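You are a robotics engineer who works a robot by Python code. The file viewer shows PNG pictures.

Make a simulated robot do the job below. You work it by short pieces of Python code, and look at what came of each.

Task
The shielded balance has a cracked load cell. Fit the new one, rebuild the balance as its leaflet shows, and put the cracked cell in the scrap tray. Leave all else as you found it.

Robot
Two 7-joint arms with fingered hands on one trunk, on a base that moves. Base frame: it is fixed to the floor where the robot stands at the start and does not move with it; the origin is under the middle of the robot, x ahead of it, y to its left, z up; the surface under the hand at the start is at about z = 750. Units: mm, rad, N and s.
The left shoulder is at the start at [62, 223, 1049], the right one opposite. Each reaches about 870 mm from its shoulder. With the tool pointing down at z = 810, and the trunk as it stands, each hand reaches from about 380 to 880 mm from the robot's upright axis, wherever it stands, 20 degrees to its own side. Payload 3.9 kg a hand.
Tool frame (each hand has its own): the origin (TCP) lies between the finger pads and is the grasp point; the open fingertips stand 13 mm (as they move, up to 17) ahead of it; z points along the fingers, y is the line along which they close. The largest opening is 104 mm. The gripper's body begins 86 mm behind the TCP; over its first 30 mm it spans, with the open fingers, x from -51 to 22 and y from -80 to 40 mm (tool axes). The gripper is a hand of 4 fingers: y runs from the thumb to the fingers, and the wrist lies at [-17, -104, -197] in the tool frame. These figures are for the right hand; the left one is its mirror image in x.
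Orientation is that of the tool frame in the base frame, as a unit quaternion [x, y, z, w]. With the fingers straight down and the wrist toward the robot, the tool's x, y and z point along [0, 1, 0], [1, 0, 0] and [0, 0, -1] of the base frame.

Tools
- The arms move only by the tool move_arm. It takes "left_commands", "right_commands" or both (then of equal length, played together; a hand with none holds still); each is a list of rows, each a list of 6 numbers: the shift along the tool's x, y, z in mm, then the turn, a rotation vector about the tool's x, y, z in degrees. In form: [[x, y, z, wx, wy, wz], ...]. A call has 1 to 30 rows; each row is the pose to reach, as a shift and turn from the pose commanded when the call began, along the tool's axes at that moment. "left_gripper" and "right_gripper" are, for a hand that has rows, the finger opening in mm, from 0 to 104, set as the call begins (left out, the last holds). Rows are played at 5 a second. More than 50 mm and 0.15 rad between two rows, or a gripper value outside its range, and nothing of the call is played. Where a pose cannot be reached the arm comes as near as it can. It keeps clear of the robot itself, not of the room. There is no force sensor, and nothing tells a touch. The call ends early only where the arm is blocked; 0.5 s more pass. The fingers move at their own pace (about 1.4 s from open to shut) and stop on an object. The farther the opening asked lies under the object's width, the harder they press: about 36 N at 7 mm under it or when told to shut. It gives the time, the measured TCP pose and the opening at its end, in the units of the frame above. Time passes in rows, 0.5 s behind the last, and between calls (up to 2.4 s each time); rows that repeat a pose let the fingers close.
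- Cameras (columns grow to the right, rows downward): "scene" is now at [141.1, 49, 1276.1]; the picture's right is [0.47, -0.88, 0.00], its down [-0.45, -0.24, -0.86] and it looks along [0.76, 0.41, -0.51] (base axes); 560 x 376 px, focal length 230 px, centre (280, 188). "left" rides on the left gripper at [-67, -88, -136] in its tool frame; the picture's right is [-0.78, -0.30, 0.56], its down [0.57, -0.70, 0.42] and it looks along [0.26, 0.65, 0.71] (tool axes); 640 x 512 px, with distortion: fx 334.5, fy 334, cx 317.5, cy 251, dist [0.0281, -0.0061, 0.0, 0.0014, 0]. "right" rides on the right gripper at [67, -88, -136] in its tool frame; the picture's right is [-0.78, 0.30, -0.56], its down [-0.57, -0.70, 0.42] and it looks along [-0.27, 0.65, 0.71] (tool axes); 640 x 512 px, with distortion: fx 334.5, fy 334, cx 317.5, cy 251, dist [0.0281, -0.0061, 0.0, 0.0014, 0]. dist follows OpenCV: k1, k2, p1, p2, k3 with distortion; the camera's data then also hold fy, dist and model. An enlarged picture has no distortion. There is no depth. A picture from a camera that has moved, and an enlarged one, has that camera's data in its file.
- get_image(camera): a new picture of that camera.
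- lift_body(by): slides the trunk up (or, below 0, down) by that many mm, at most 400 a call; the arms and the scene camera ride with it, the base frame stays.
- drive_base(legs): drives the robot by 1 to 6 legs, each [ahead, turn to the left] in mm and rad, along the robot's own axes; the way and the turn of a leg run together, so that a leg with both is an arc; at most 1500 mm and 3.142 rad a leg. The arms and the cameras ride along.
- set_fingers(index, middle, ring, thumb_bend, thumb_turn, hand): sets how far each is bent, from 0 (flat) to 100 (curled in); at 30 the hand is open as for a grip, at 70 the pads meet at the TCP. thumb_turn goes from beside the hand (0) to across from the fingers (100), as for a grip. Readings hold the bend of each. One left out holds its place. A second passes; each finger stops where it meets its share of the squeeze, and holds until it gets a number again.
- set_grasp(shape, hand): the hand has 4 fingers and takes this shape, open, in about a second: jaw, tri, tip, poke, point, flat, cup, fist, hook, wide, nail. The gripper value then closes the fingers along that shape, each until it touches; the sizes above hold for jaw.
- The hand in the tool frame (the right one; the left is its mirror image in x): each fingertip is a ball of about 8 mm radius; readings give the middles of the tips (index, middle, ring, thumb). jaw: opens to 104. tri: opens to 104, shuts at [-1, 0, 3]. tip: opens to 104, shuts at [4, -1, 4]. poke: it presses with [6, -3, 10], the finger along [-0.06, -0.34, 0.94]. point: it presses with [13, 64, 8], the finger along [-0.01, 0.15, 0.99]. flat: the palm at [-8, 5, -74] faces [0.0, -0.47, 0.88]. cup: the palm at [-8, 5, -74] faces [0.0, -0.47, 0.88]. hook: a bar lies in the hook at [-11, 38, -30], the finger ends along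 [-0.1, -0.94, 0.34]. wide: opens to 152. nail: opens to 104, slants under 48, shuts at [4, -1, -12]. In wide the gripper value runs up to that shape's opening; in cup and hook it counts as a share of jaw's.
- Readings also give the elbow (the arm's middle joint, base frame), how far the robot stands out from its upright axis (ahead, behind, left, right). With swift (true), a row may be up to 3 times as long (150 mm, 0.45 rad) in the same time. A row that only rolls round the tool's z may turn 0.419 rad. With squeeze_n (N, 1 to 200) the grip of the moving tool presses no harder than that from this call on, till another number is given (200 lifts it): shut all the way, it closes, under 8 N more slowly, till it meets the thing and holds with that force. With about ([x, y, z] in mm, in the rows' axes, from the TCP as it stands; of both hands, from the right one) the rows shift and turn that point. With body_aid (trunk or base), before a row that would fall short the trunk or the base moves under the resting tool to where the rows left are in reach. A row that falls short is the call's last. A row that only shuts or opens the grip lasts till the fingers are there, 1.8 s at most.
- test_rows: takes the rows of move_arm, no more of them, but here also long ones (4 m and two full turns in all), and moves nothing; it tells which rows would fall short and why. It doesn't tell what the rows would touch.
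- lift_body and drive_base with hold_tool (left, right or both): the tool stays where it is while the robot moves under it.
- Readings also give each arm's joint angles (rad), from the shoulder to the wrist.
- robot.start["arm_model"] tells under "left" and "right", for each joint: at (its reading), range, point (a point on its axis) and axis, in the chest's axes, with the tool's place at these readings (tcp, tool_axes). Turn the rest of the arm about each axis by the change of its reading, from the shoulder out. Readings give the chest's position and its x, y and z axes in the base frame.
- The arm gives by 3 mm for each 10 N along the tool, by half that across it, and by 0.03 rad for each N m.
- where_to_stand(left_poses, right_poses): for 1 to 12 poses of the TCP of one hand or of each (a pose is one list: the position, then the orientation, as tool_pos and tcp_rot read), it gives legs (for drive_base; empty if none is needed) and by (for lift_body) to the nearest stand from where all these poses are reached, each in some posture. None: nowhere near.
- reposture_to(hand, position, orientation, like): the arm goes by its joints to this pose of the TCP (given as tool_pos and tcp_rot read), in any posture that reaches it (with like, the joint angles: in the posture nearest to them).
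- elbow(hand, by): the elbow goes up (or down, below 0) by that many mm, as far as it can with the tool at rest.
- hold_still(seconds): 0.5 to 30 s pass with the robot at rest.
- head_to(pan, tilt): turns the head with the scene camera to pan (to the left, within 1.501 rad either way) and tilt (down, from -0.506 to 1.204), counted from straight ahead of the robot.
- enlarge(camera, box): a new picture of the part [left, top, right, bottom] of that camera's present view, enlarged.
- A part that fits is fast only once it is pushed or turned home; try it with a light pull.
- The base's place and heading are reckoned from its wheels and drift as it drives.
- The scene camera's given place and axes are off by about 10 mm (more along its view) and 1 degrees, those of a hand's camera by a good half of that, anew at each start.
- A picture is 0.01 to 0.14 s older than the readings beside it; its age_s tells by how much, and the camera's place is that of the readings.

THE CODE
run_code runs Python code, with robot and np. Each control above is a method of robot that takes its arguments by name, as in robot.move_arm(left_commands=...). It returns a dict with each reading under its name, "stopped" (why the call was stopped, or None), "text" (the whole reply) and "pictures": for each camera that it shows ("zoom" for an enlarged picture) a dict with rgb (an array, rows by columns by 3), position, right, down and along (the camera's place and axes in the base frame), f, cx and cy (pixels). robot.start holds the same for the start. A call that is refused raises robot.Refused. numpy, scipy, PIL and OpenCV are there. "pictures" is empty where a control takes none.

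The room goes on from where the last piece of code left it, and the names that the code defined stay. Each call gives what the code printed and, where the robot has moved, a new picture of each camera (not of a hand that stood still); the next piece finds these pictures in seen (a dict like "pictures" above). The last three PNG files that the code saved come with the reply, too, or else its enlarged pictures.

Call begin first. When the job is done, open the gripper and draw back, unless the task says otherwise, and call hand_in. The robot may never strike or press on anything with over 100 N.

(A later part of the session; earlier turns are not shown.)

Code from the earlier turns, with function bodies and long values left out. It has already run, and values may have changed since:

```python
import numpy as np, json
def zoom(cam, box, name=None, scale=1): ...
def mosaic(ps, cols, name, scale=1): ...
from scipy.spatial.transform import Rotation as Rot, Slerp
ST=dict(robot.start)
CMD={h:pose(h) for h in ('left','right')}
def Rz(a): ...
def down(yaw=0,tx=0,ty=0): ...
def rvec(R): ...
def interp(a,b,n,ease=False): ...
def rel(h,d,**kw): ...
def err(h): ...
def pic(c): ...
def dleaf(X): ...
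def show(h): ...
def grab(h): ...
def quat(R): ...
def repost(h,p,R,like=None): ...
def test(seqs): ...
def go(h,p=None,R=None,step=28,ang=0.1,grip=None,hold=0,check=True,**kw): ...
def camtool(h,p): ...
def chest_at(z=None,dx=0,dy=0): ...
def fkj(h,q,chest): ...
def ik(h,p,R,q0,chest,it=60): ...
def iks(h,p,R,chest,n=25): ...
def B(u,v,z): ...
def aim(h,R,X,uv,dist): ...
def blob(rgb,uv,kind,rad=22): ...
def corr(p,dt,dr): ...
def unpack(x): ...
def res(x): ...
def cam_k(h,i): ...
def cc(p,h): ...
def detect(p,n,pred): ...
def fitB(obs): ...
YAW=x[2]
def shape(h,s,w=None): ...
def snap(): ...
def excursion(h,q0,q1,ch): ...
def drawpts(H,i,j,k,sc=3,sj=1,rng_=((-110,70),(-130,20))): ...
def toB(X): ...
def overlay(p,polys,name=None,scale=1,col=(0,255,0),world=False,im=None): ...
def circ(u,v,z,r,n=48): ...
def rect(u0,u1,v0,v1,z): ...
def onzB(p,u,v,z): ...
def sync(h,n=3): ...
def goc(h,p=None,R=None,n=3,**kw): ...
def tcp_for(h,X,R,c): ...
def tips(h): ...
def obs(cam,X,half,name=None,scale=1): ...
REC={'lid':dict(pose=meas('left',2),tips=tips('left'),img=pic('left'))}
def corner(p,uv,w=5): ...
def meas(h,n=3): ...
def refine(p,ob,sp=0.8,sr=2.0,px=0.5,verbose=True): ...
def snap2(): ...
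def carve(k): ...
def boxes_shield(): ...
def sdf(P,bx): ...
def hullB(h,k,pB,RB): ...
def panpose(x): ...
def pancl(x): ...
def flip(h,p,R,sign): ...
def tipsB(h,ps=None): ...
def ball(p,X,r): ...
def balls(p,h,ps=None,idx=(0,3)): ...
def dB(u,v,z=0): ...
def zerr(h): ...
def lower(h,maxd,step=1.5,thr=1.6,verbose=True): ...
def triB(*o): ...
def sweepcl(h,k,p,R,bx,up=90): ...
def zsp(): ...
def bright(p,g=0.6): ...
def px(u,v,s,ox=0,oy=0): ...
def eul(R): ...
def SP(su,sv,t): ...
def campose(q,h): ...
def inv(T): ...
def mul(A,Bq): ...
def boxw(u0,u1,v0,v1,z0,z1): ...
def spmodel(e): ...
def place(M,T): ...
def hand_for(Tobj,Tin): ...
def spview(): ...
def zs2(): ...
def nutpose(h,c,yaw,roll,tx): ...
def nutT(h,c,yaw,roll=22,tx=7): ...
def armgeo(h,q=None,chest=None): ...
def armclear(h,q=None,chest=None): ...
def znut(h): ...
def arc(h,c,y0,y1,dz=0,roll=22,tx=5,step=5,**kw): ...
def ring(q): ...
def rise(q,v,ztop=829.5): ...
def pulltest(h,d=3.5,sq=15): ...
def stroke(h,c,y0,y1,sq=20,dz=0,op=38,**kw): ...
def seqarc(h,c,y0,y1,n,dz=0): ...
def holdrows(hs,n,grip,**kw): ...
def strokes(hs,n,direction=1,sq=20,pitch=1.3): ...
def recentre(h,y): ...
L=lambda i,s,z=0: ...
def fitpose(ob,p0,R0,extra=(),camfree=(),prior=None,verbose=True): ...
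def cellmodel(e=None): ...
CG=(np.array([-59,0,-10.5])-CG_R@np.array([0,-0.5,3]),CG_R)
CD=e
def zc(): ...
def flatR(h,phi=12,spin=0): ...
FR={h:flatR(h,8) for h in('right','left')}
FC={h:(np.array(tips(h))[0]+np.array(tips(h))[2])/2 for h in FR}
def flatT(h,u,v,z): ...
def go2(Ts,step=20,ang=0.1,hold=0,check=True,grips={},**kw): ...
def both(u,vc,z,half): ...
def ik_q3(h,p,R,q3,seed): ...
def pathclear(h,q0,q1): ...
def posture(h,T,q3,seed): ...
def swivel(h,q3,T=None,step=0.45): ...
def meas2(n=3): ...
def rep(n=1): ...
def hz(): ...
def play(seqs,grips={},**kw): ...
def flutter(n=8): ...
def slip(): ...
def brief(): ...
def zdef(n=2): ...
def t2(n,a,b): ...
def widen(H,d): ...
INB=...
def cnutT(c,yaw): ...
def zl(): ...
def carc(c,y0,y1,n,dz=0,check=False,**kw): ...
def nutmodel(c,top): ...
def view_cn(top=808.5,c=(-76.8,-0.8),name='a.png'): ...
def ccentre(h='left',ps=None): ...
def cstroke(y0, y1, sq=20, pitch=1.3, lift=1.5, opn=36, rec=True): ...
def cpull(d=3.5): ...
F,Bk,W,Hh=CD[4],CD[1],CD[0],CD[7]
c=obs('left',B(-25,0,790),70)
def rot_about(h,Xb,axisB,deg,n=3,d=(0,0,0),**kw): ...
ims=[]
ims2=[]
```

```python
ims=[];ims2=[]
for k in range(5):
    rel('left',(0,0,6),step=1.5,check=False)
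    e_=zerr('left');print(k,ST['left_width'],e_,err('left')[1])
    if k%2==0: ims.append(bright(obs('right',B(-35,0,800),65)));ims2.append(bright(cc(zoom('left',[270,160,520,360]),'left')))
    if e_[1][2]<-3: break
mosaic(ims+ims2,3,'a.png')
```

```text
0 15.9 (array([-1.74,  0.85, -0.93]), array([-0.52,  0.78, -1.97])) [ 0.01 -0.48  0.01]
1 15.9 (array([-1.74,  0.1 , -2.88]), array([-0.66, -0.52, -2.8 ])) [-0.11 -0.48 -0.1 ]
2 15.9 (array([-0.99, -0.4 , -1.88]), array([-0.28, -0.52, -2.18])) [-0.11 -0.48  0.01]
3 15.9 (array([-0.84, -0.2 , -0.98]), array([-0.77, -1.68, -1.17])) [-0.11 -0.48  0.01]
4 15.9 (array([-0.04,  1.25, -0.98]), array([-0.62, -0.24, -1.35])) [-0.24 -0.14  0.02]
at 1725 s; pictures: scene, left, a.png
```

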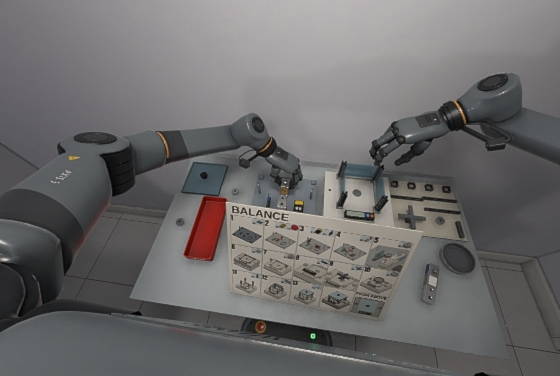

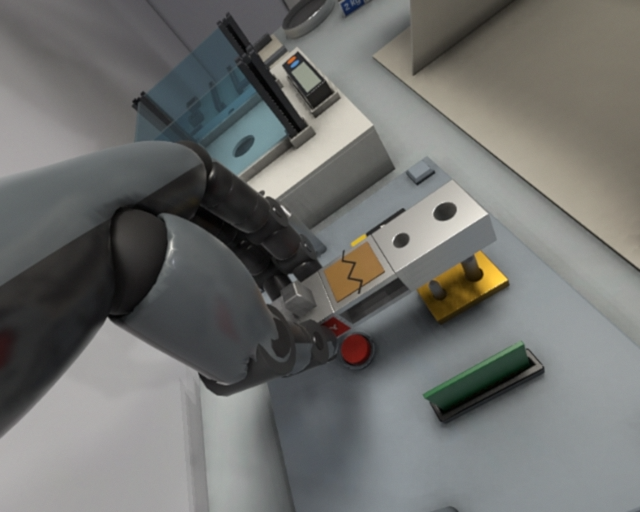

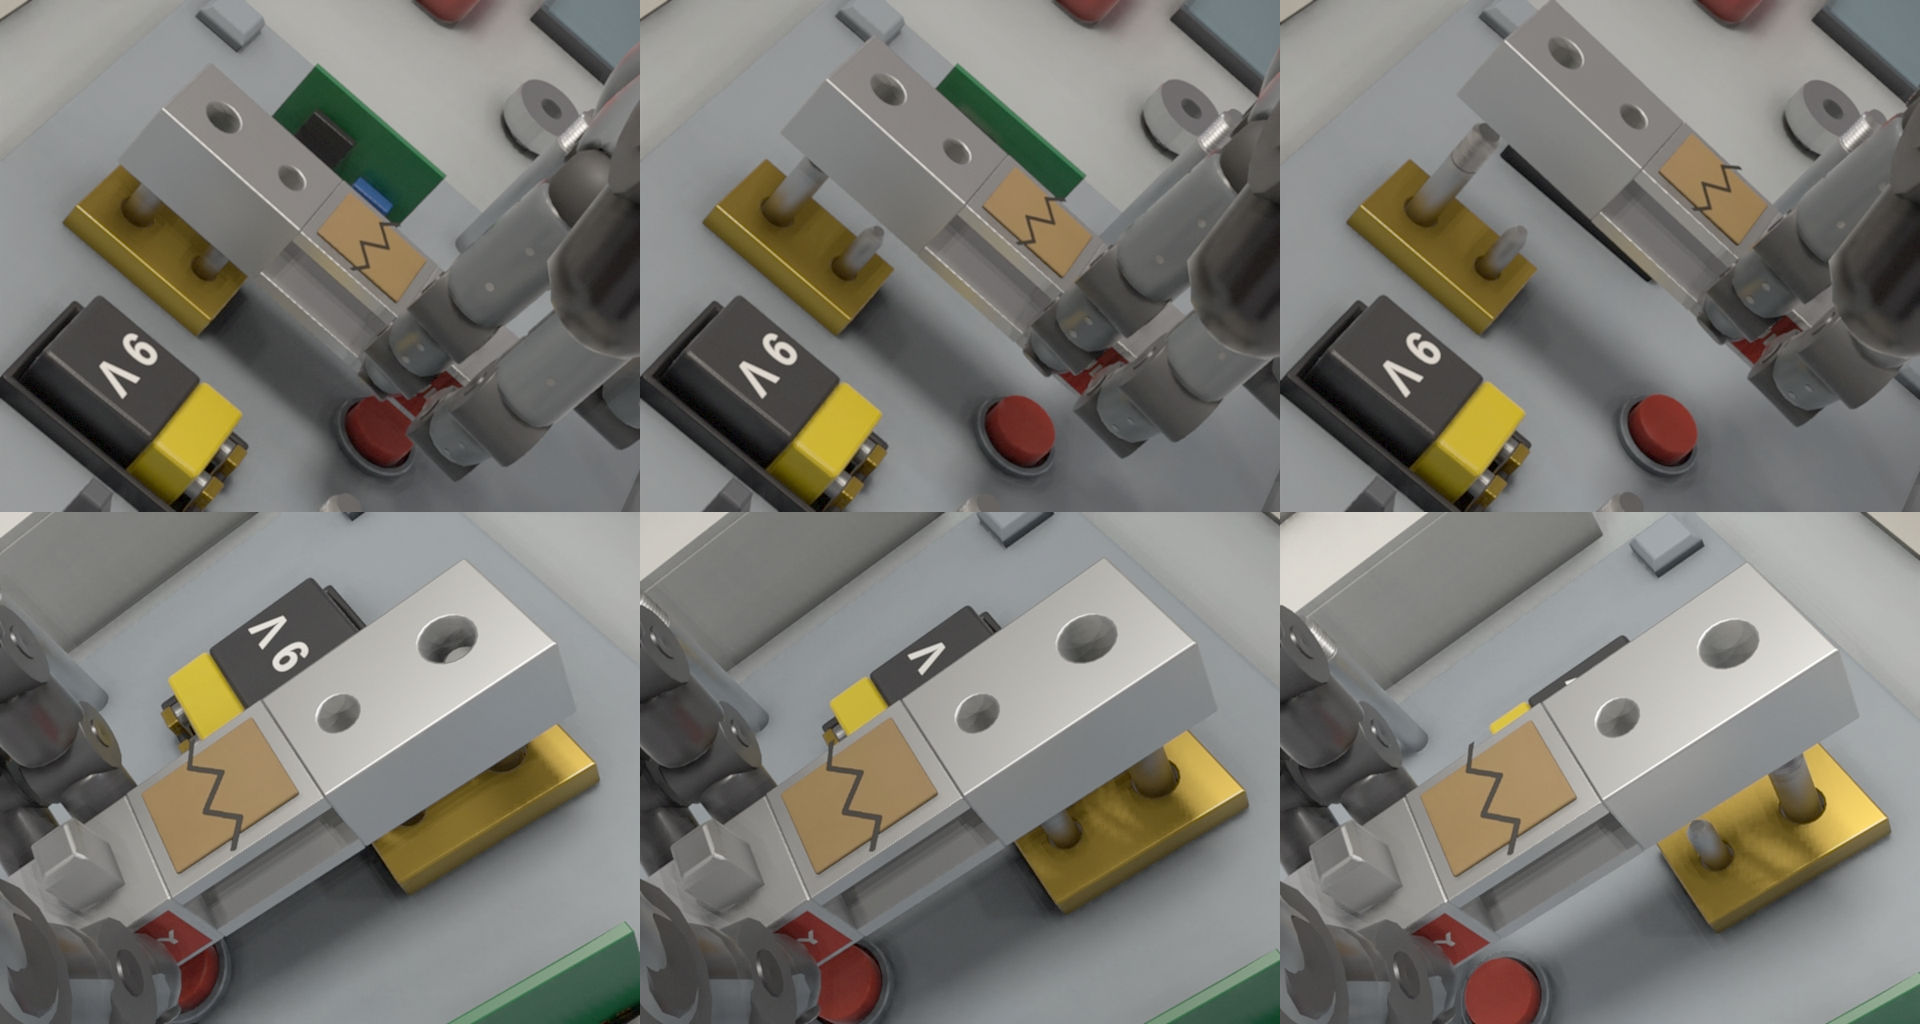

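```python
rel('left',(0,0,45),step=8)
p0,R0=CMD['left'];g0=toB(p0);print(g0)
REC['studs_r']=obs('right',B(-50,0,785),55,'a.png',1.6);REC['studs_l']=obs('left',B(-55,0,785),55,'b.png',1.6)
for tgt,dy in (((-225,335,790),0),((-215,335,790),-10),((-60,200,790),0),((70,195,790),0)):
    Rn=Rz(dy)@R0
    seq=interp((p0,R0),(B(tgt[0],tgt[1],g0[2]),Rn),20)+interp((B(tgt[0],tgt[1],g0[2]),Rn),(B(tgt[0],tgt[1],770),Rn),8)
    print(tgt,test({'left':seq})[1][:300])
    q=np.array(ST['left_joint angles']);ch=chest_at()
    for T in seq: 
        q2=ik('left',T[0],T[1],q,ch)
        if q2 is None: print('ikfail');break
        q=q2
    print(q.round(2),armclear('left',q,ch))
print(FR['left'],FC['left'])
```

```text
[  4.47  -2.97 878.72]
(-225, 335, 790) every row is in reach
left fingertips at the last pose, as now bent (base frame): [[437.0, 785.0, 765.0], [456.0, 786.0, 764.0], [478.0, 809.0, 831.0], [442.0, 821.0, 766.0]]
[ 0.37  1.46 -1.4   1.41 -0.57  0.87  0.83] {'wrist': np.float64(275.0), 'fore': np.float64(331.0), 'upper': np.float64(333.0), 'hand': np.float64(230.0), 'cam': np.float64(299.0)}
(-215, 335, 790) every row is in reach
left fingertips at the last pose, as now bent (base frame): [[444.0, 787.0, 765.0], [463.0, 786.0, 764.0], [489.0, 804.0, 831.0], [455.0, 822.0, 766.0]]
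[ 0.44  1.4  -1.42  1.33 -0.68  0.99  0.79] {'wrist': np.float64(270.0), 'fore': np.float64(327.0), 'upper': np.float64(328.0), 'hand': np.float64(228.0), 'cam': np.float64(305.0)}
(-60, 200, 790) every row is in reach
left fingertips at the last pose, as now bent (base frame): [[616.0, 670.0, 765.0], [635.0, 671.0, 765.0], [657.0, 694.0, 832.0], [621.0, 706.0, 766.0]]
[ 0.7   1.   -1.38  1.05 -0.79  0.97  1.22] {'wrist': np.float64(200.0), 'fore': np.float64(217.0), 'upper': np.float64(257.0), 'hand': np.float64(196.0), 'cam': np.float64(189.0)}
(70, 195, 790) left hand would fall short: row 25, 26, 27, 28 (row 25: joint 3 at its end (1 is at the shoulder); short by 4.0 mm and 0.0 rad; the last pose is in reach with the trunk moved by -50.0 mm; with body_aid the robot looks for a place from which the rows are in reach)
left fingertips at the last pose, as
ikfail
[ 1.08  0.53 -2.43  0.23  0.28  1.33  1.01] {'wrist': np.float64(296.0), 'fore': np.float64(147.0), 'upper': np.float64(142.0), 'hand': np.float64(276.0), 'cam': np.float64(245.0)}
[[-1.    0.    0.  ]
 [ 0.    0.34 -0.94]
 [ 0.   -0.94 -0.34]] [ 10.7   94.75 -22.25]
at 1727 s; pictures: scene, left, a.png, b.png
```

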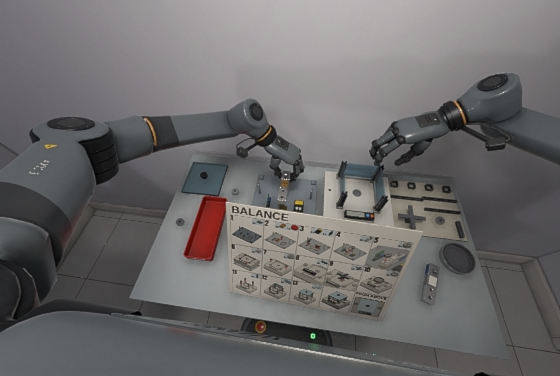

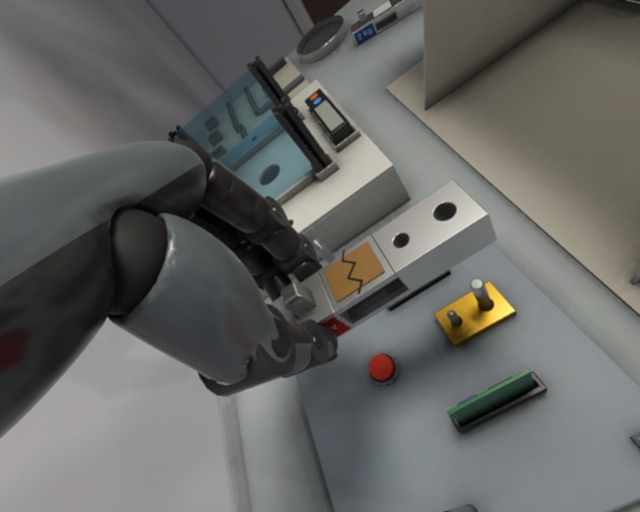

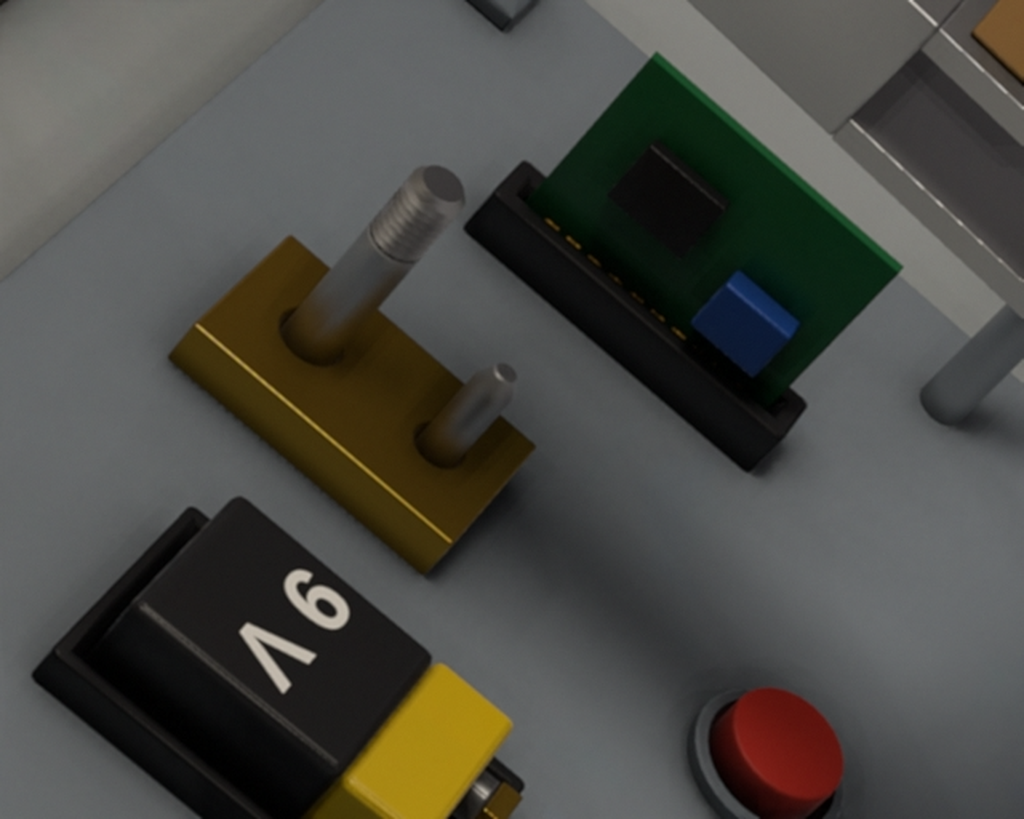

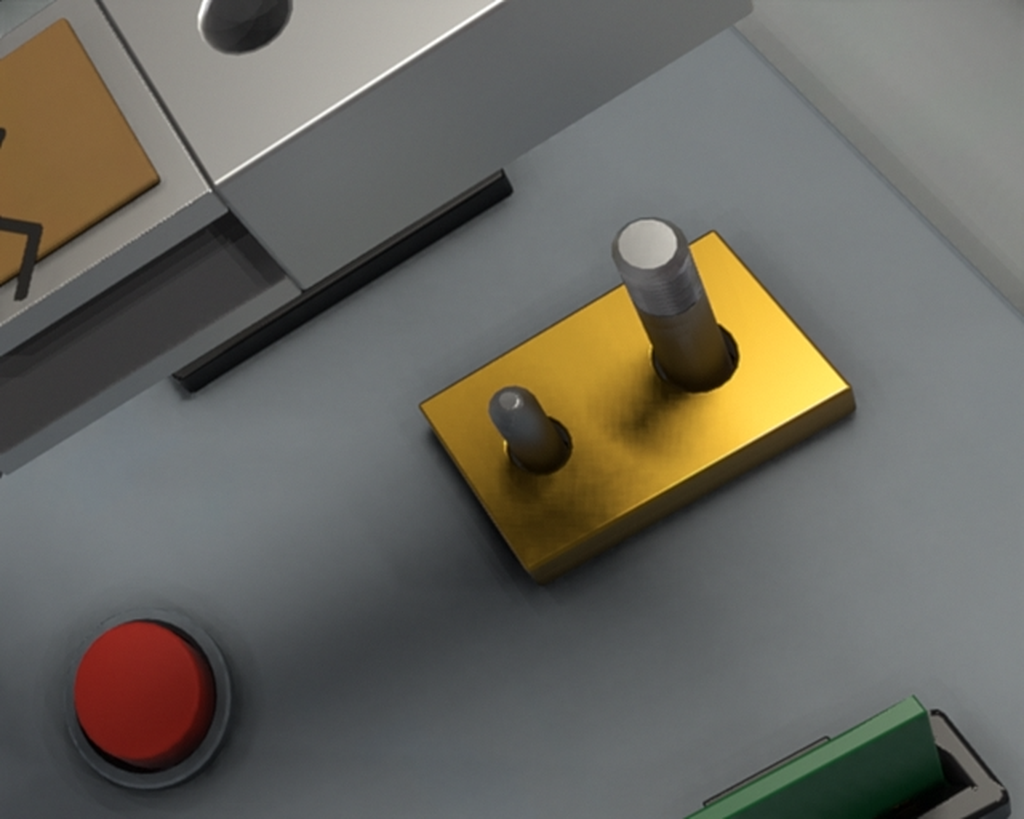

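```python
qr,ql=REC['studs_r'],REC['studs_l']
print('stud top',triB((qr,*px(442,185,1.6)),(ql,*px(649,243,1.6))))
print('dowel top',triB((qr,*px(505,373,1.6)),(ql,*px(511,399,1.6))))
print('red top',triB((qr,*px(781,741,1.6)),(ql,*px(136,693,1.6))))
print('spacer corner',triB((qr,*px(291,236,1.6)),(ql,*px(851,387,1.6))),triB((qr,*px(451,543,1.6)),(ql,*px(420,406,1.6))))
go('left',B(4,260,g0[2]),R0,step=14)
go('left',B(-232,340,g0[2]-20),R0,step=14)
goc('left',B(-232,340,800),R0,step=10)
print(ST['left_width'],ST['left_joint angles'],ST['chest position'])
a=obs('scene',B(-250,320,760),150,'a.png')
```

```text
stud top (array([-76.55,  -0.45, 806.33]), [0.1, 0.1])
dowel top (array([-54.72,  -0.37, 789.26]), [0.2, 0.2])
red top (array([  6.7 ,   0.25, 771.06]), [0.4, 0.4])
spacer corner (array([-88.14,  12.52, 772.12]), [0.1, 0.1]) (array([-45.13, -12.97, 772.07]), [0.1, 0.1])
15.9 [0.316, 1.546, -1.328, 1.492, -0.576, 0.899, 0.85] [172.0, 377.4, 1283.9]
at 1738 s; pictures: scene, left, a.png
```

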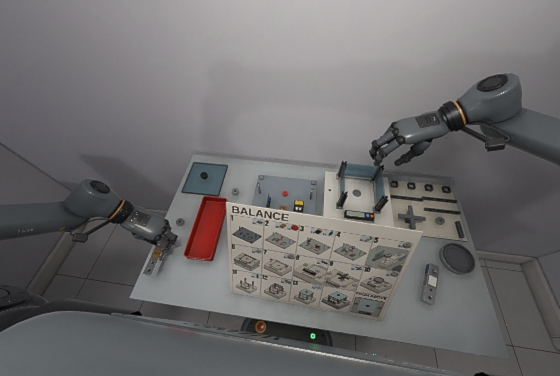

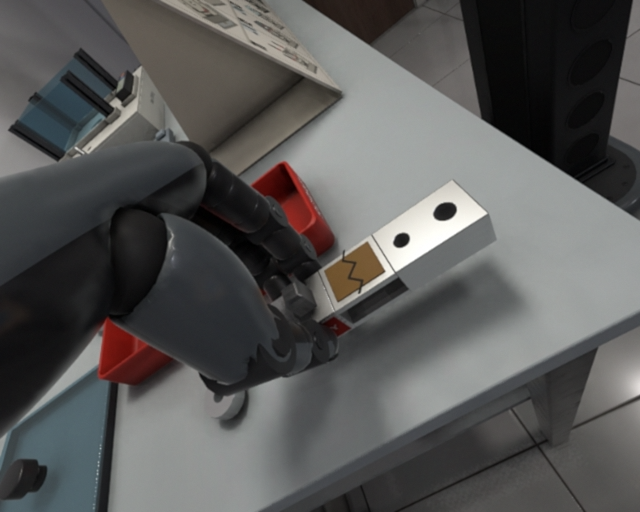

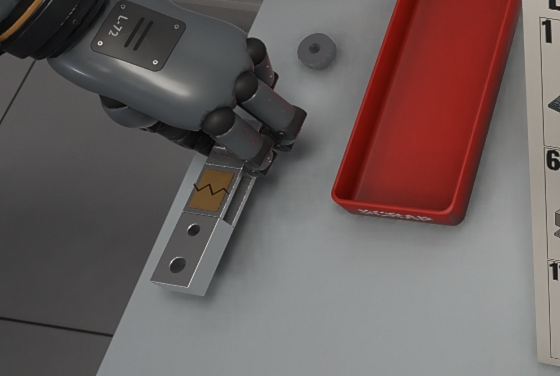

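```python
go('left',B(-232,338,776),R0,step=5,check=False)
lower('left',12,step=1.2,thr=1.5)
print(toB(meas('left',2)[0]),ST['left_width'])
a=obs('scene',B(-270,338,760),70,'a.png');b=zoom('left',[270,160,520,360],'b.png')
```

```text
lower [(774.8, 0.2), (773.6, 0.1), (772.4, -0.7), (771.2, -0.2), (770.0, 0.5), (768.8, 0.7), (767.6, 1.0), (766.4, 2.1)] xy err [0.81 0.77]
[-231.14  338.13  768.4 ] 15.6
at 1744 s; pictures: scene, left, a.png, b.png
```

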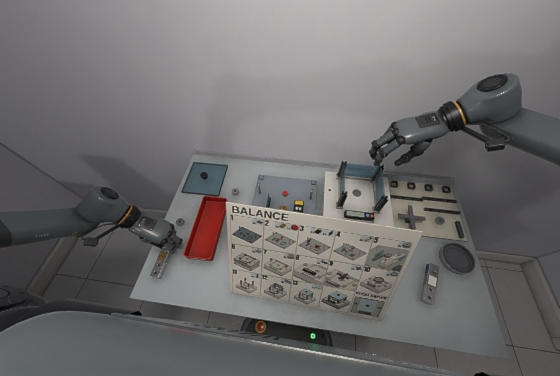

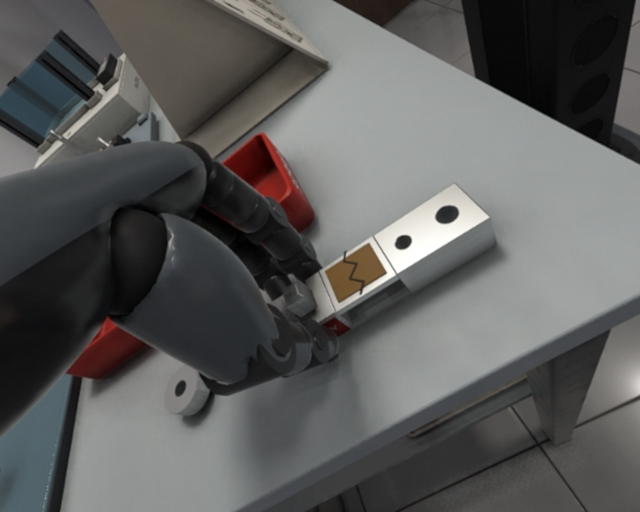

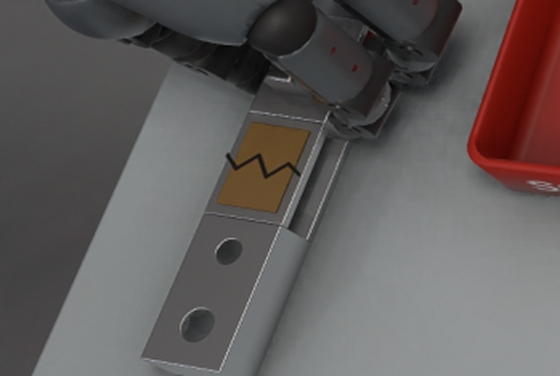

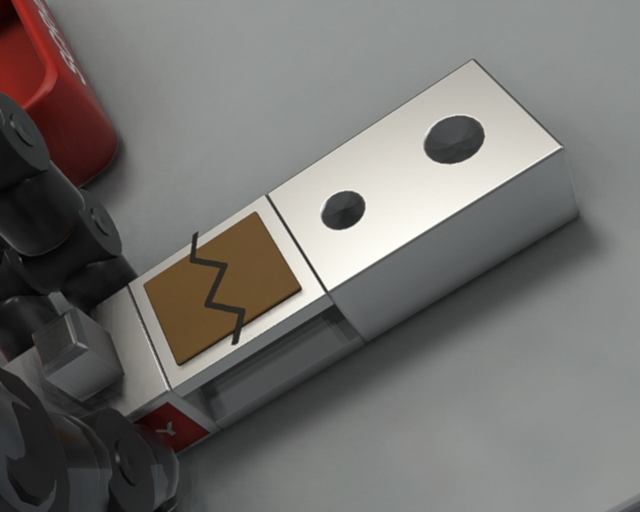

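```python
rel('left',(0,0,1.2),check=False)
REC['old_park']=dict(pose=meas('left',2),cmd=CMD['left'],img=cc(zoom('left',[270,160,520,360]),'left'))
go('left',grip=38,hold=5,check=False)
REC['old_park']['img_open']=cc(zoom('left',[270,160,520,360]),'left')
rel('left',(0,0,30),step=6,check=False)
rel('left',(0,0,80),step=20)
a=obs('scene',B(-270,338,760),90)
go('left',B(-60,290,920),down(YAW-95),step=25)
go('left',B(-10,170,930),down(YAW-100,-15),step=25)
print(armclear('left'),ST['left_joint angles'])
mosaic([REC['old_park']['img'],REC['old_park']['img_open'],a],3,'a.png')
print({k:(v if not isinstance(v,dict) else '...') for k,v in REC['cell_park'].items()} if isinstance(REC['cell_park'],dict) else REC['cell_park'])
```

```text
{'wrist': np.float64(262.0), 'fore': np.float64(253.0), 'upper': np.float64(280.0), 'hand': np.float64(194.0), 'cam': np.float64(212.0)} [0.82, 1.105, -1.234, 1.131, -0.642, 1.269, 1.183]
{'pose': (array([498.48,  29.08, 763.52]), array([[-0.99,  0.17, -0.  ],
       [ 0.17,  0.99,  0.  ],
       [ 0.  ,  0.  , -1.  ]])), 'z': '...'}
at 1753 s; pictures: scene, left, a.png
```

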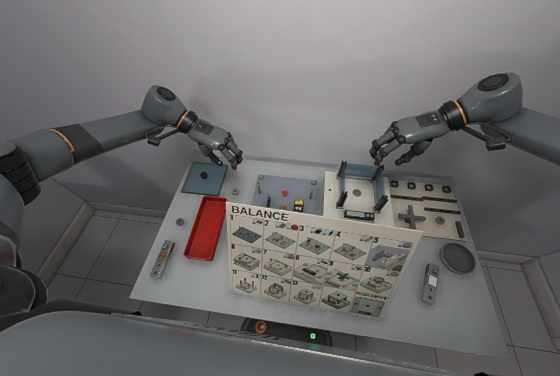

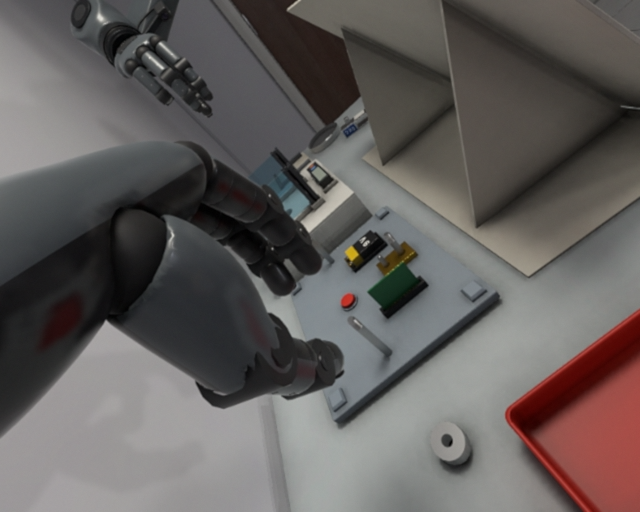

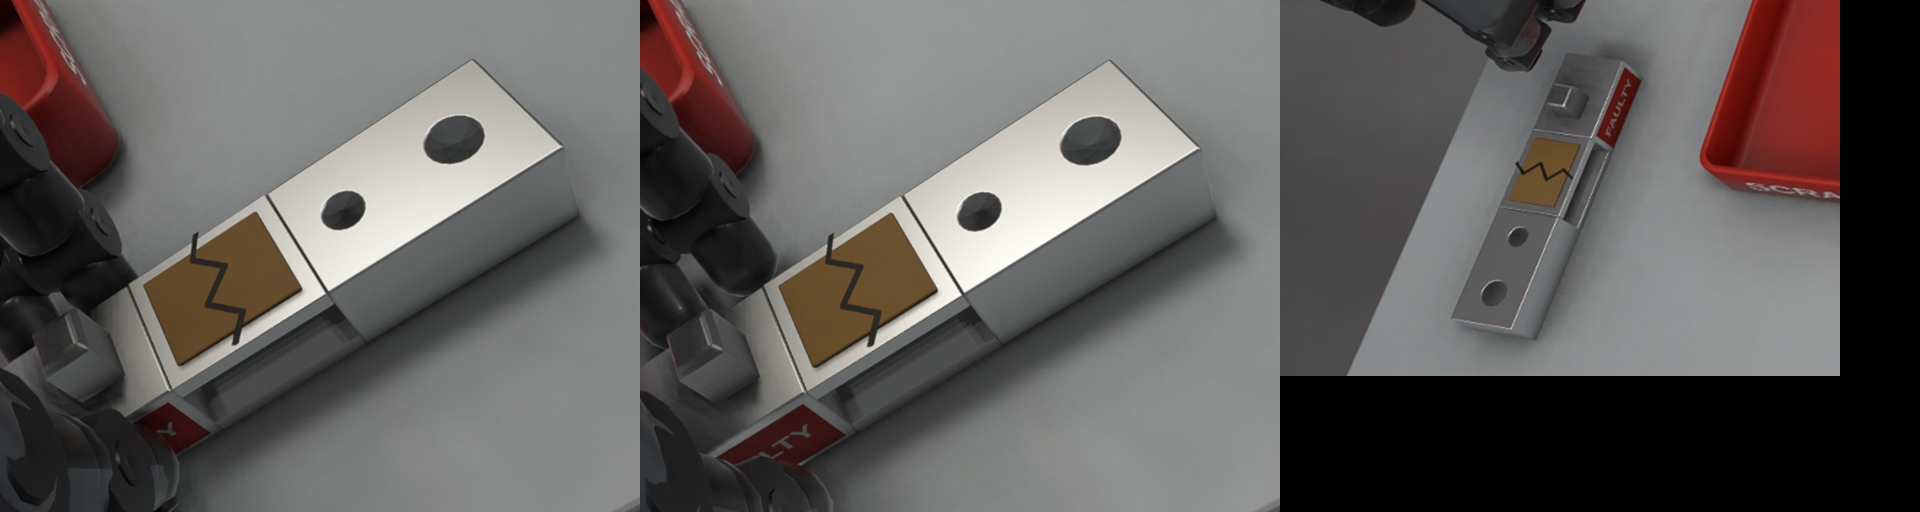

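```python
TN=mul(REC['cell_park']['pose'],inv(CG));print(toB(TN[0]),np.degrees(rvec(Rz(-YAW)@TN[1])))
CG2=(np.array([3.0,0.5,-5.0]),CG[1])
TI=(np.array([-0.5,-0.4,793.6]),np.eye(3))
Th=mul(TI,CG2)
for k in ('tri38','tri30','tri25'):
    H=hullB('right',k,*Th);print(k,sdf(H,INB).min(0).round(1))
Tg=mul(TN,CG2);print(toB(Tg[0]))
path=[(B(-60,-440,1010),down(YAW+85,-5)),(Tg[0]+[0,0,130],Tg[1]),(Tg[0]+[0,0,45],Tg[1])]
q=np.array(ST['right_joint angles']);ch=chest_at();T0=CMD['right']
for T in path:
    cl=[]
    for S in interp(T0,T,10):
        q=ik('right',S[0],S[1],q,ch);cl.append(min(armclear('right',q,ch).values()))
    print(q.round(2),min(cl));T0=T
```

```text
[-202.86 -456.86  770.96] [  0.11   0.05 -16.24]
tri38 [11.3 11.  18.4 13.6 25.6 32.6 13.6]
tri30 [12.5 12.5 21.6 15.  28.  34.4 13.6]
tri25 [13.5 13.4 23.7 16.2 29.5 35.5 13.6]
[-199.84 -457.2   765.95]
[ 0.85  1.59 -1.31  1.4  -0.56  1.2   1.26] 180.0
[ 0.48  1.84 -1.44  1.81 -0.33  0.7   0.97] 155.0
[ 0.42  1.61 -1.48  1.62 -0.29  0.64  0.85] 155.0
at 1753 s; pictures: none, as the robot has not moved
```

```python
go('right',*path[0],step=28,grip=40,squeeze_n=25)
go('right',*path[1],step=28)
goc('right',*path[2],step=15)
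print(armclear('right'),ST['right_joint angles'],ST['chest position'])
q=obs('right',TN[0]+TN[1]@[-33,0,-8],75)
overlay(bright(q),place(cellmodel(),TN),'a.png',scale=1.6,world=True);qn=q
```

```text
{'wrist': np.float64(203.0), 'fore': np.float64(247.0), 'upper': np.float64(320.0), 'hand': np.float64(161.0), 'cam': np.float64(204.0)} [0.435, 1.611, -1.485, 1.613, -0.295, 0.649, 0.857] [172.6, 377.7, 1284.4]
at 1760 s; pictures: scene, right, a.png
```

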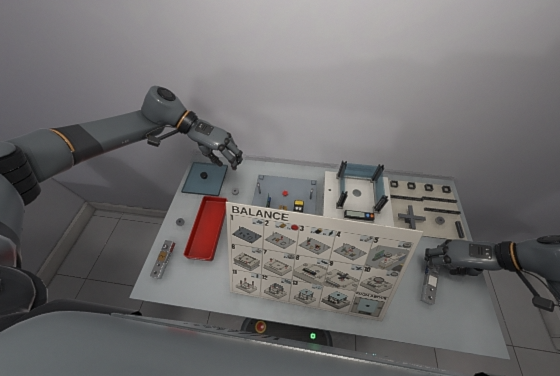

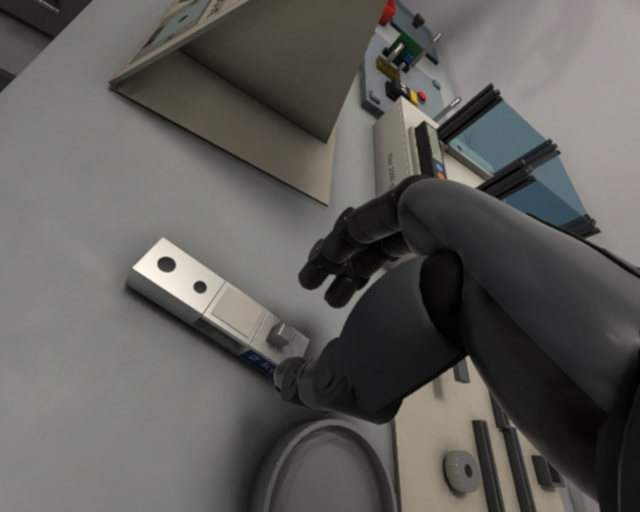

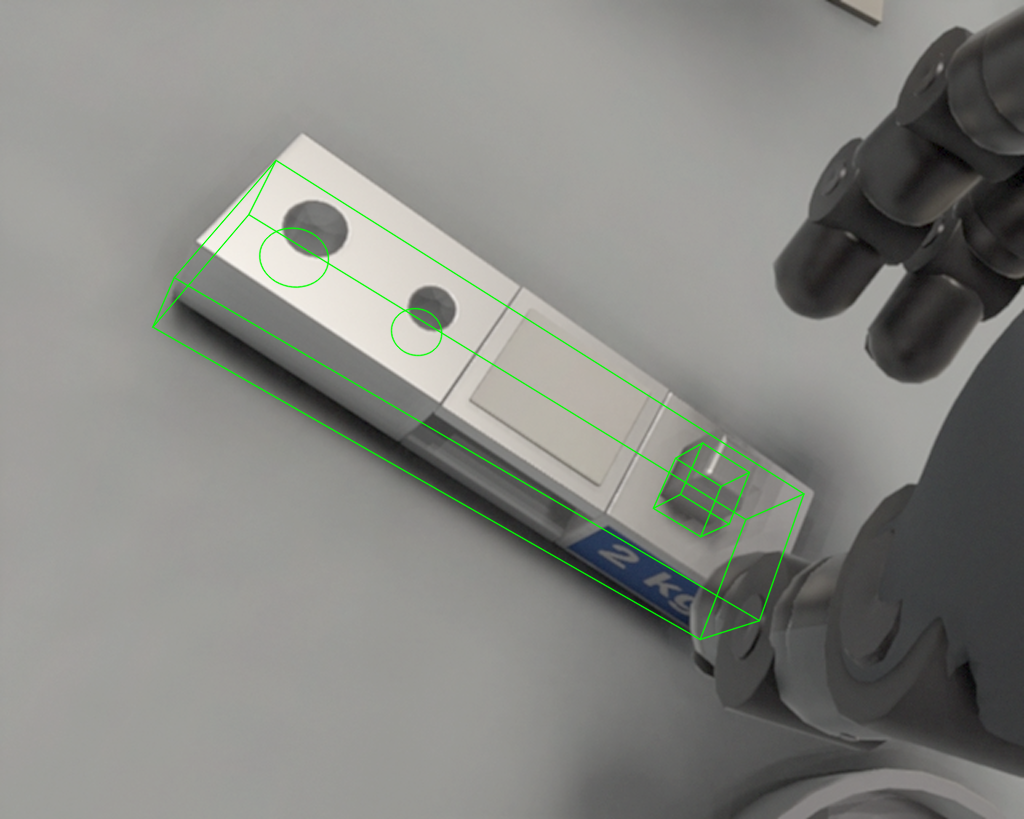

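```python
CP={'F+':(F,W,0),'F-':(F,-W,0),'F-b':(F,-W,-Hh),'F+b':(F,W,-Hh),'B+':(Bk,W,0),'B-':(Bk,-W,0),'H':(CD[6],0,0),'h':(CD[5],0,0),'f+':(CD[3],W,0),'f-':(CD[3],-W,0),'b+':(CD[2],W,0),'b-':(CD[2],-W,0),'f-b':(CD[3],-W,-Hh),'f+b':(CD[3],W,-Hh),'B-b':(Bk,-W,-Hh),'B+b':(Bk,W,-Hh)}
def cob(q,s,**k): return [(q,CP[n.replace('p','+').replace('m','-')],px(*uv,s)) for n,uv in k.items()]
ob=cob(qn,1.6,Fp=(303,134),Fm=(197,241),Fmb=(174,296),Bp=(815,493),H=(315,228),h=(432,308),fp=(521,287),fm=(440,404),bp=(670,392),bm=(605,512))
p,R,_=fitpose(ob,*TN,prior=lambda p,R,e:np.r_[R[2,0]/0.002,R[2,1]/0.002,(p[2]-772)/1.5])
TN2=(p,R);print(toB(p),np.degrees(rvec(Rz(-YAW)@R)))
Tg=mul(TN2,CG2)
goc('right',Tg[0]+[0,0,24],Tg[1],step=8)
go('right',*Tg,step=4,check=False);sync('right',2);go('right',*Tg,check=False,hold=1)
print(tipsB('right',meas('right',2)).round(1),zerr('right'))
ZB=[120,180,400,404]
q=cc(zoom('right',ZB),'right');overlay(bright(q),place(cellmodel(),TN2),'a.png',scale=1.6,world=True)
```

```text
res [0.4 0.3 1.4 1.7 0.4 0.4 0.4 0.7 0.2 0.3] extra []
[-202.67 -455.94  773.3 ] [ -0.01  -0.04 -19.22]
[[-199.1 -427.1  763.8]
 [-180.6 -433.1  764.4]
 [-173.9 -472.5  822.5]
 [-210.4 -483.1  764.9]] (array([-0.73,  0.2 , -0.73]), array([1.3 , 2.02, 0.28]))
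at 1766 s; pictures: scene, right, a.png
```

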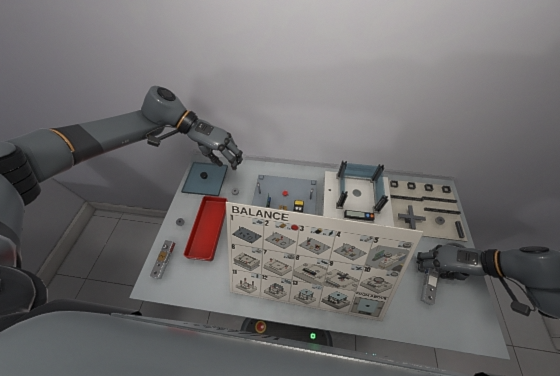

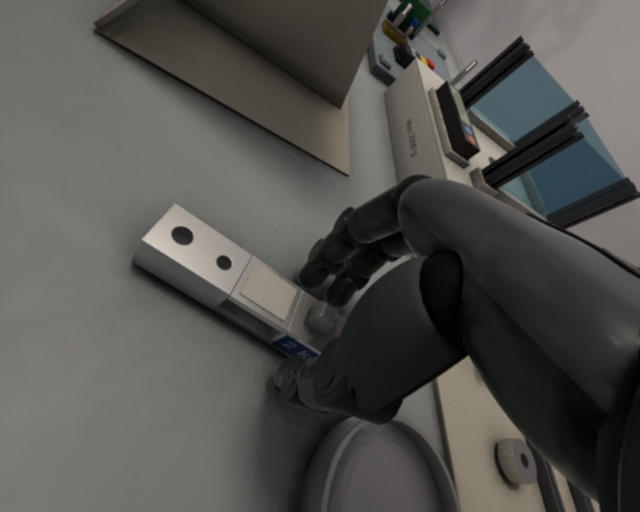

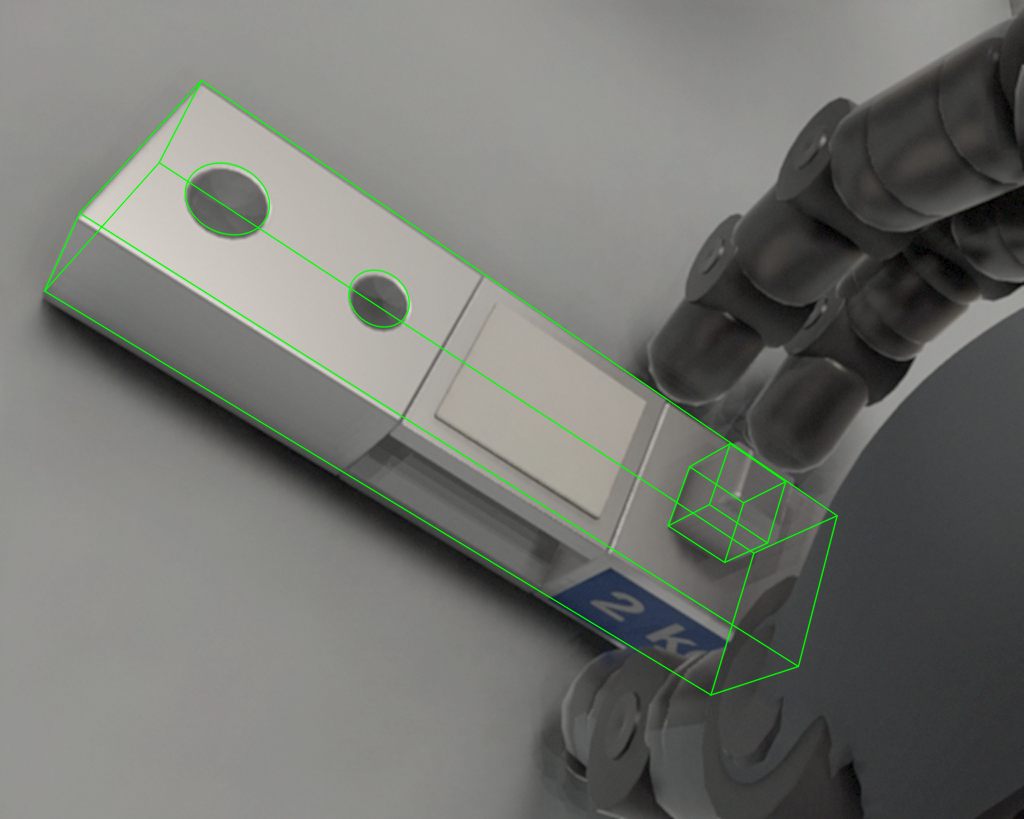

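```python
go('right',grip=5,hold=6,squeeze_n=12,check=False)
go('right',grip=4,hold=3,squeeze_n=30,check=False)
print(ST['right_width'],np.array(tips('right')).round(1).tolist(),zerr('right'))
a=cc(zoom('right',ZB),'right')
rel('right',(0,0,12),step=2,check=False);b=cc(zoom('right',ZB),'right')
robot.hold_still(seconds=3)
c=cc(zoom('right',ZB),'right');print(ST['right_width'],zerr('right'))
mosaic([bright(x) for x in (a,b,c)],3,'a.png')
```

```text
19.2 [[7.4, 18.4, 3.7], [-11.8, 17.9, 2.1], [-28.9, -4.0, -63.1], [-1.5, -18.3, 1.4]] (array([-0.63,  0.15, -0.93]), array([ 0.58,  0.66, -0.45]))
19.3 (array([-1.23, -0.95, -1.43]), array([-0.15,  0.16, -0.5 ]))
at 1774 s; pictures: scene, right, a.png
```

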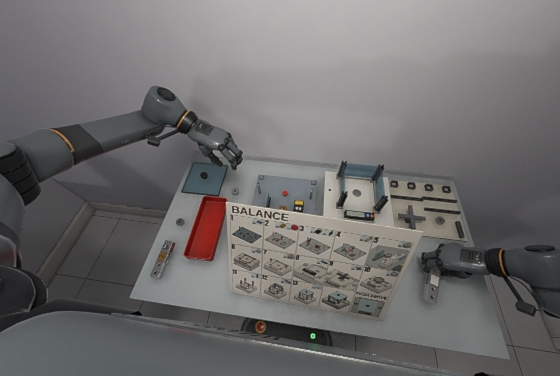

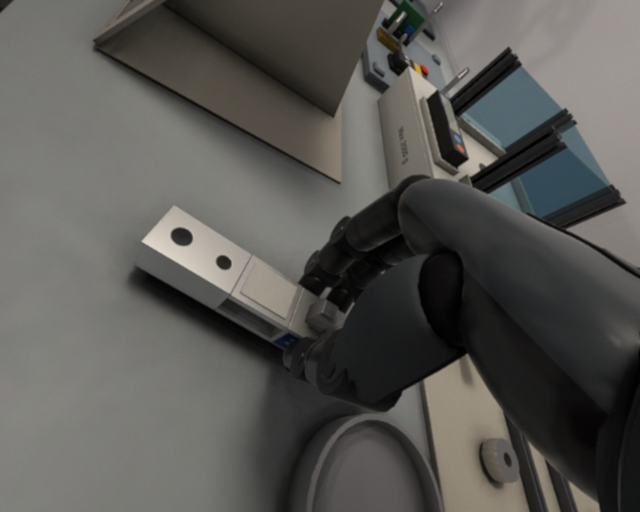

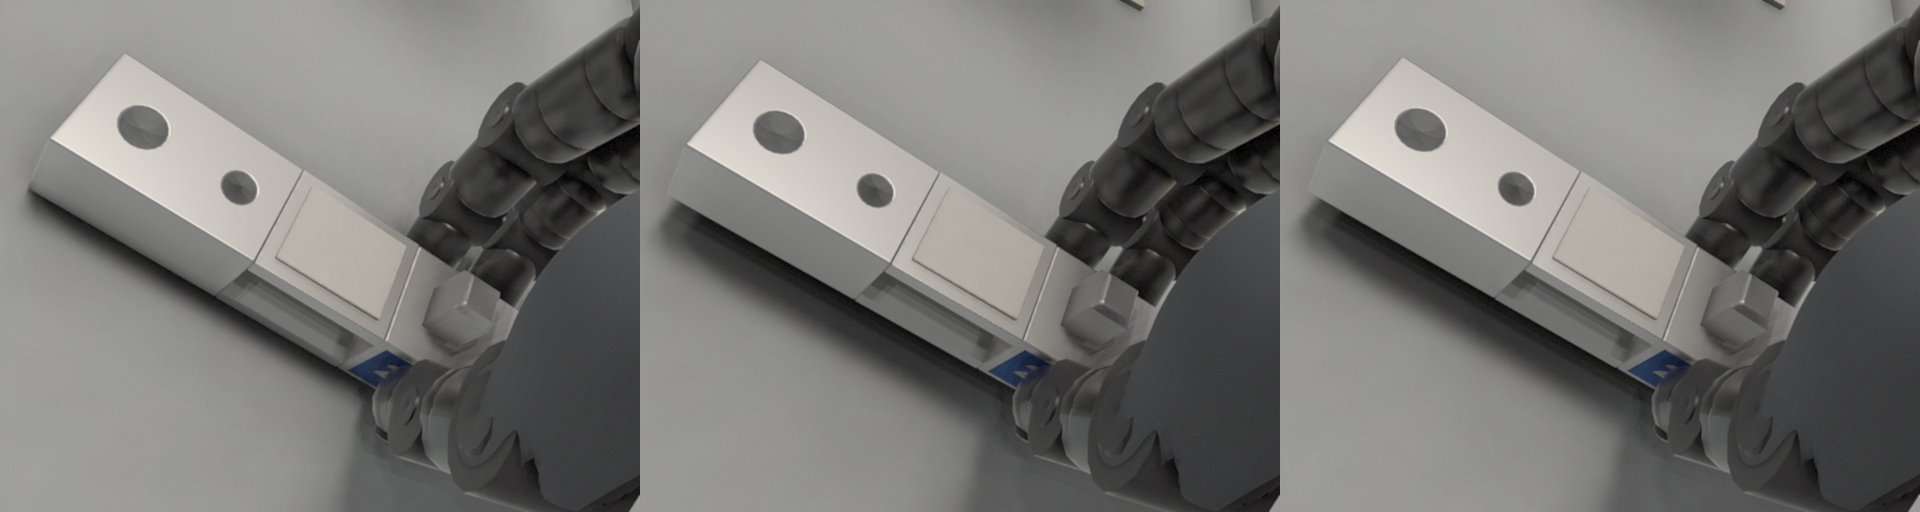

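```python
Tin=inv(CG2)
def hcell(p,R=np.eye(3)): return hand_for((B(*p),Rz(YAW)@R),Tin)
path=[(CMD['right'][0]+[0,0,150],CMD['right'][1]),hcell((-5,-440,975)),hcell((0,-100,975)),hcell((0,0,950)),hcell((-0.5,-0.4,850))]
q=np.array(ST['right_joint angles']);ch=chest_at();T0=CMD['right']
for T in path:
    cl=[]
    for S in interp(T0,T,10):
        q=ik('right',S[0],S[1],q,ch);cl.append(min(armclear('right',q,ch).values()))
    print(q.round(2),min(cl));T0=T
for T in path[:3]:
    go('right',*T,step=18);print(ST['right_width'],min(armclear('right').values()))
a=zoom('right',ZB,'a.png')
```

```text
[ 0.48  1.95 -1.41  1.9  -0.3   0.7   1.01] 154.0
[ 0.93  1.3  -1.31  1.06 -0.73  1.31  1.24] 156.0
[ 1.19  0.88 -1.43  1.36 -1.01  0.88  1.96] 137.0
[ 1.25  0.6  -1.49  1.19 -1.05  0.8   2.07] 119.0
[ 1.09  0.45 -1.5   0.95 -1.03  0.74  1.86] 80.0
18.9 156.0
18.8 241.0
18.8 137.0
at 1783 s; pictures: scene, right, a.png
```

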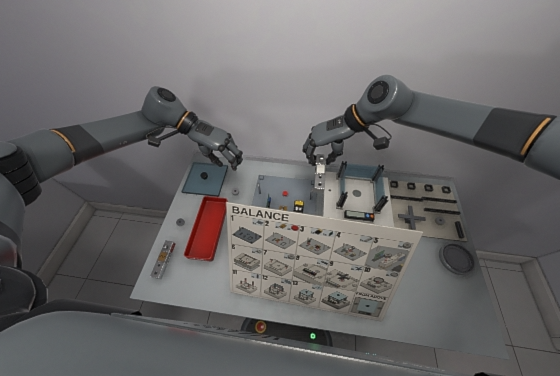

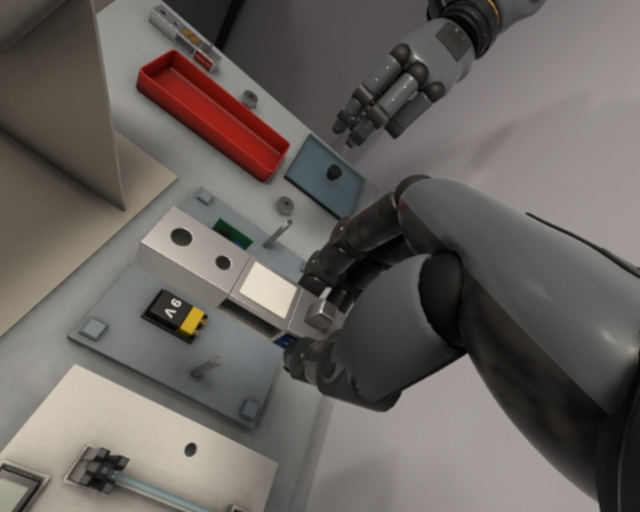

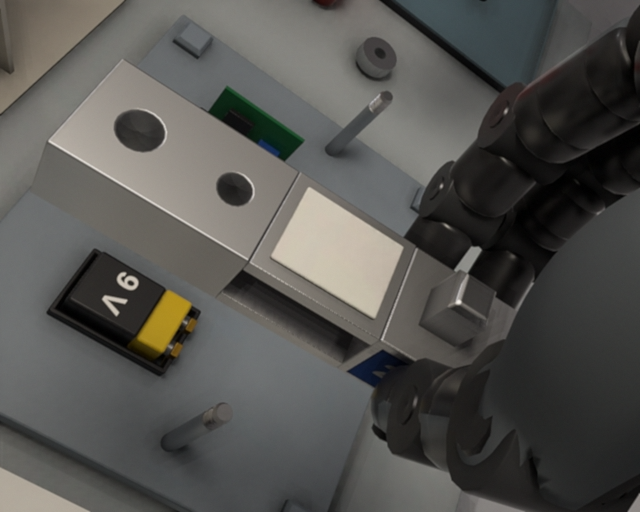

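```python
go('right',*path[3],step=18)
goc('right',*hcell((-0.5,-0.4,842)),step=12)
goc('left',B(-40,150,885),down(YAW-105,-20),step=15)
print(armclear('left'),armclear('right'),tipsB('left').round(),tipsB('right').round())
qr=cc(zoom('right',[110,170,400,402]),'right');ql=obs('left',B(-45,0,815),62)
def cellviews(qr,ql,Tc,s=1.6):
    M=place(cellmodel(),Tc);S=[circ(*STUD,3),circ(*DOW,1.5)]
    for q,n in((qr,'a.png'),(ql,'b.png')):
        im=overlay(bright(q),M,scale=s,world=True);overlay(q,S,n,scale=s,col=(255,0,0),im=im)
STUD=np.array([-76.55,-0.45,806.3]);DOW=np.array([-54.7,-0.4,789.3])
cellviews(qr,ql,mul(campose(qr,'right'),Tin))
```

```text
{'wrist': np.float64(233.0), 'fore': np.float64(223.0), 'upper': np.float64(260.0), 'hand': np.float64(171.0), 'cam': np.float64(196.0)} {'wrist': np.float64(159.0), 'fore': np.float64(75.0), 'upper': np.float64(96.0), 'hand': np.float64(169.0), 'cam': np.float64(100.0)} [[-57. 127. 891.]
 [-37. 124. 890.]
 [ -6. 167. 933.]
 [-35. 174. 872.]] [[ -6.  18. 834.]
 [ 12.  18. 834.]
 [ 30.  -4. 901.]
 [  1. -18. 835.]]
at 1791 s; pictures: scene, right, left, a.png, b.png
```

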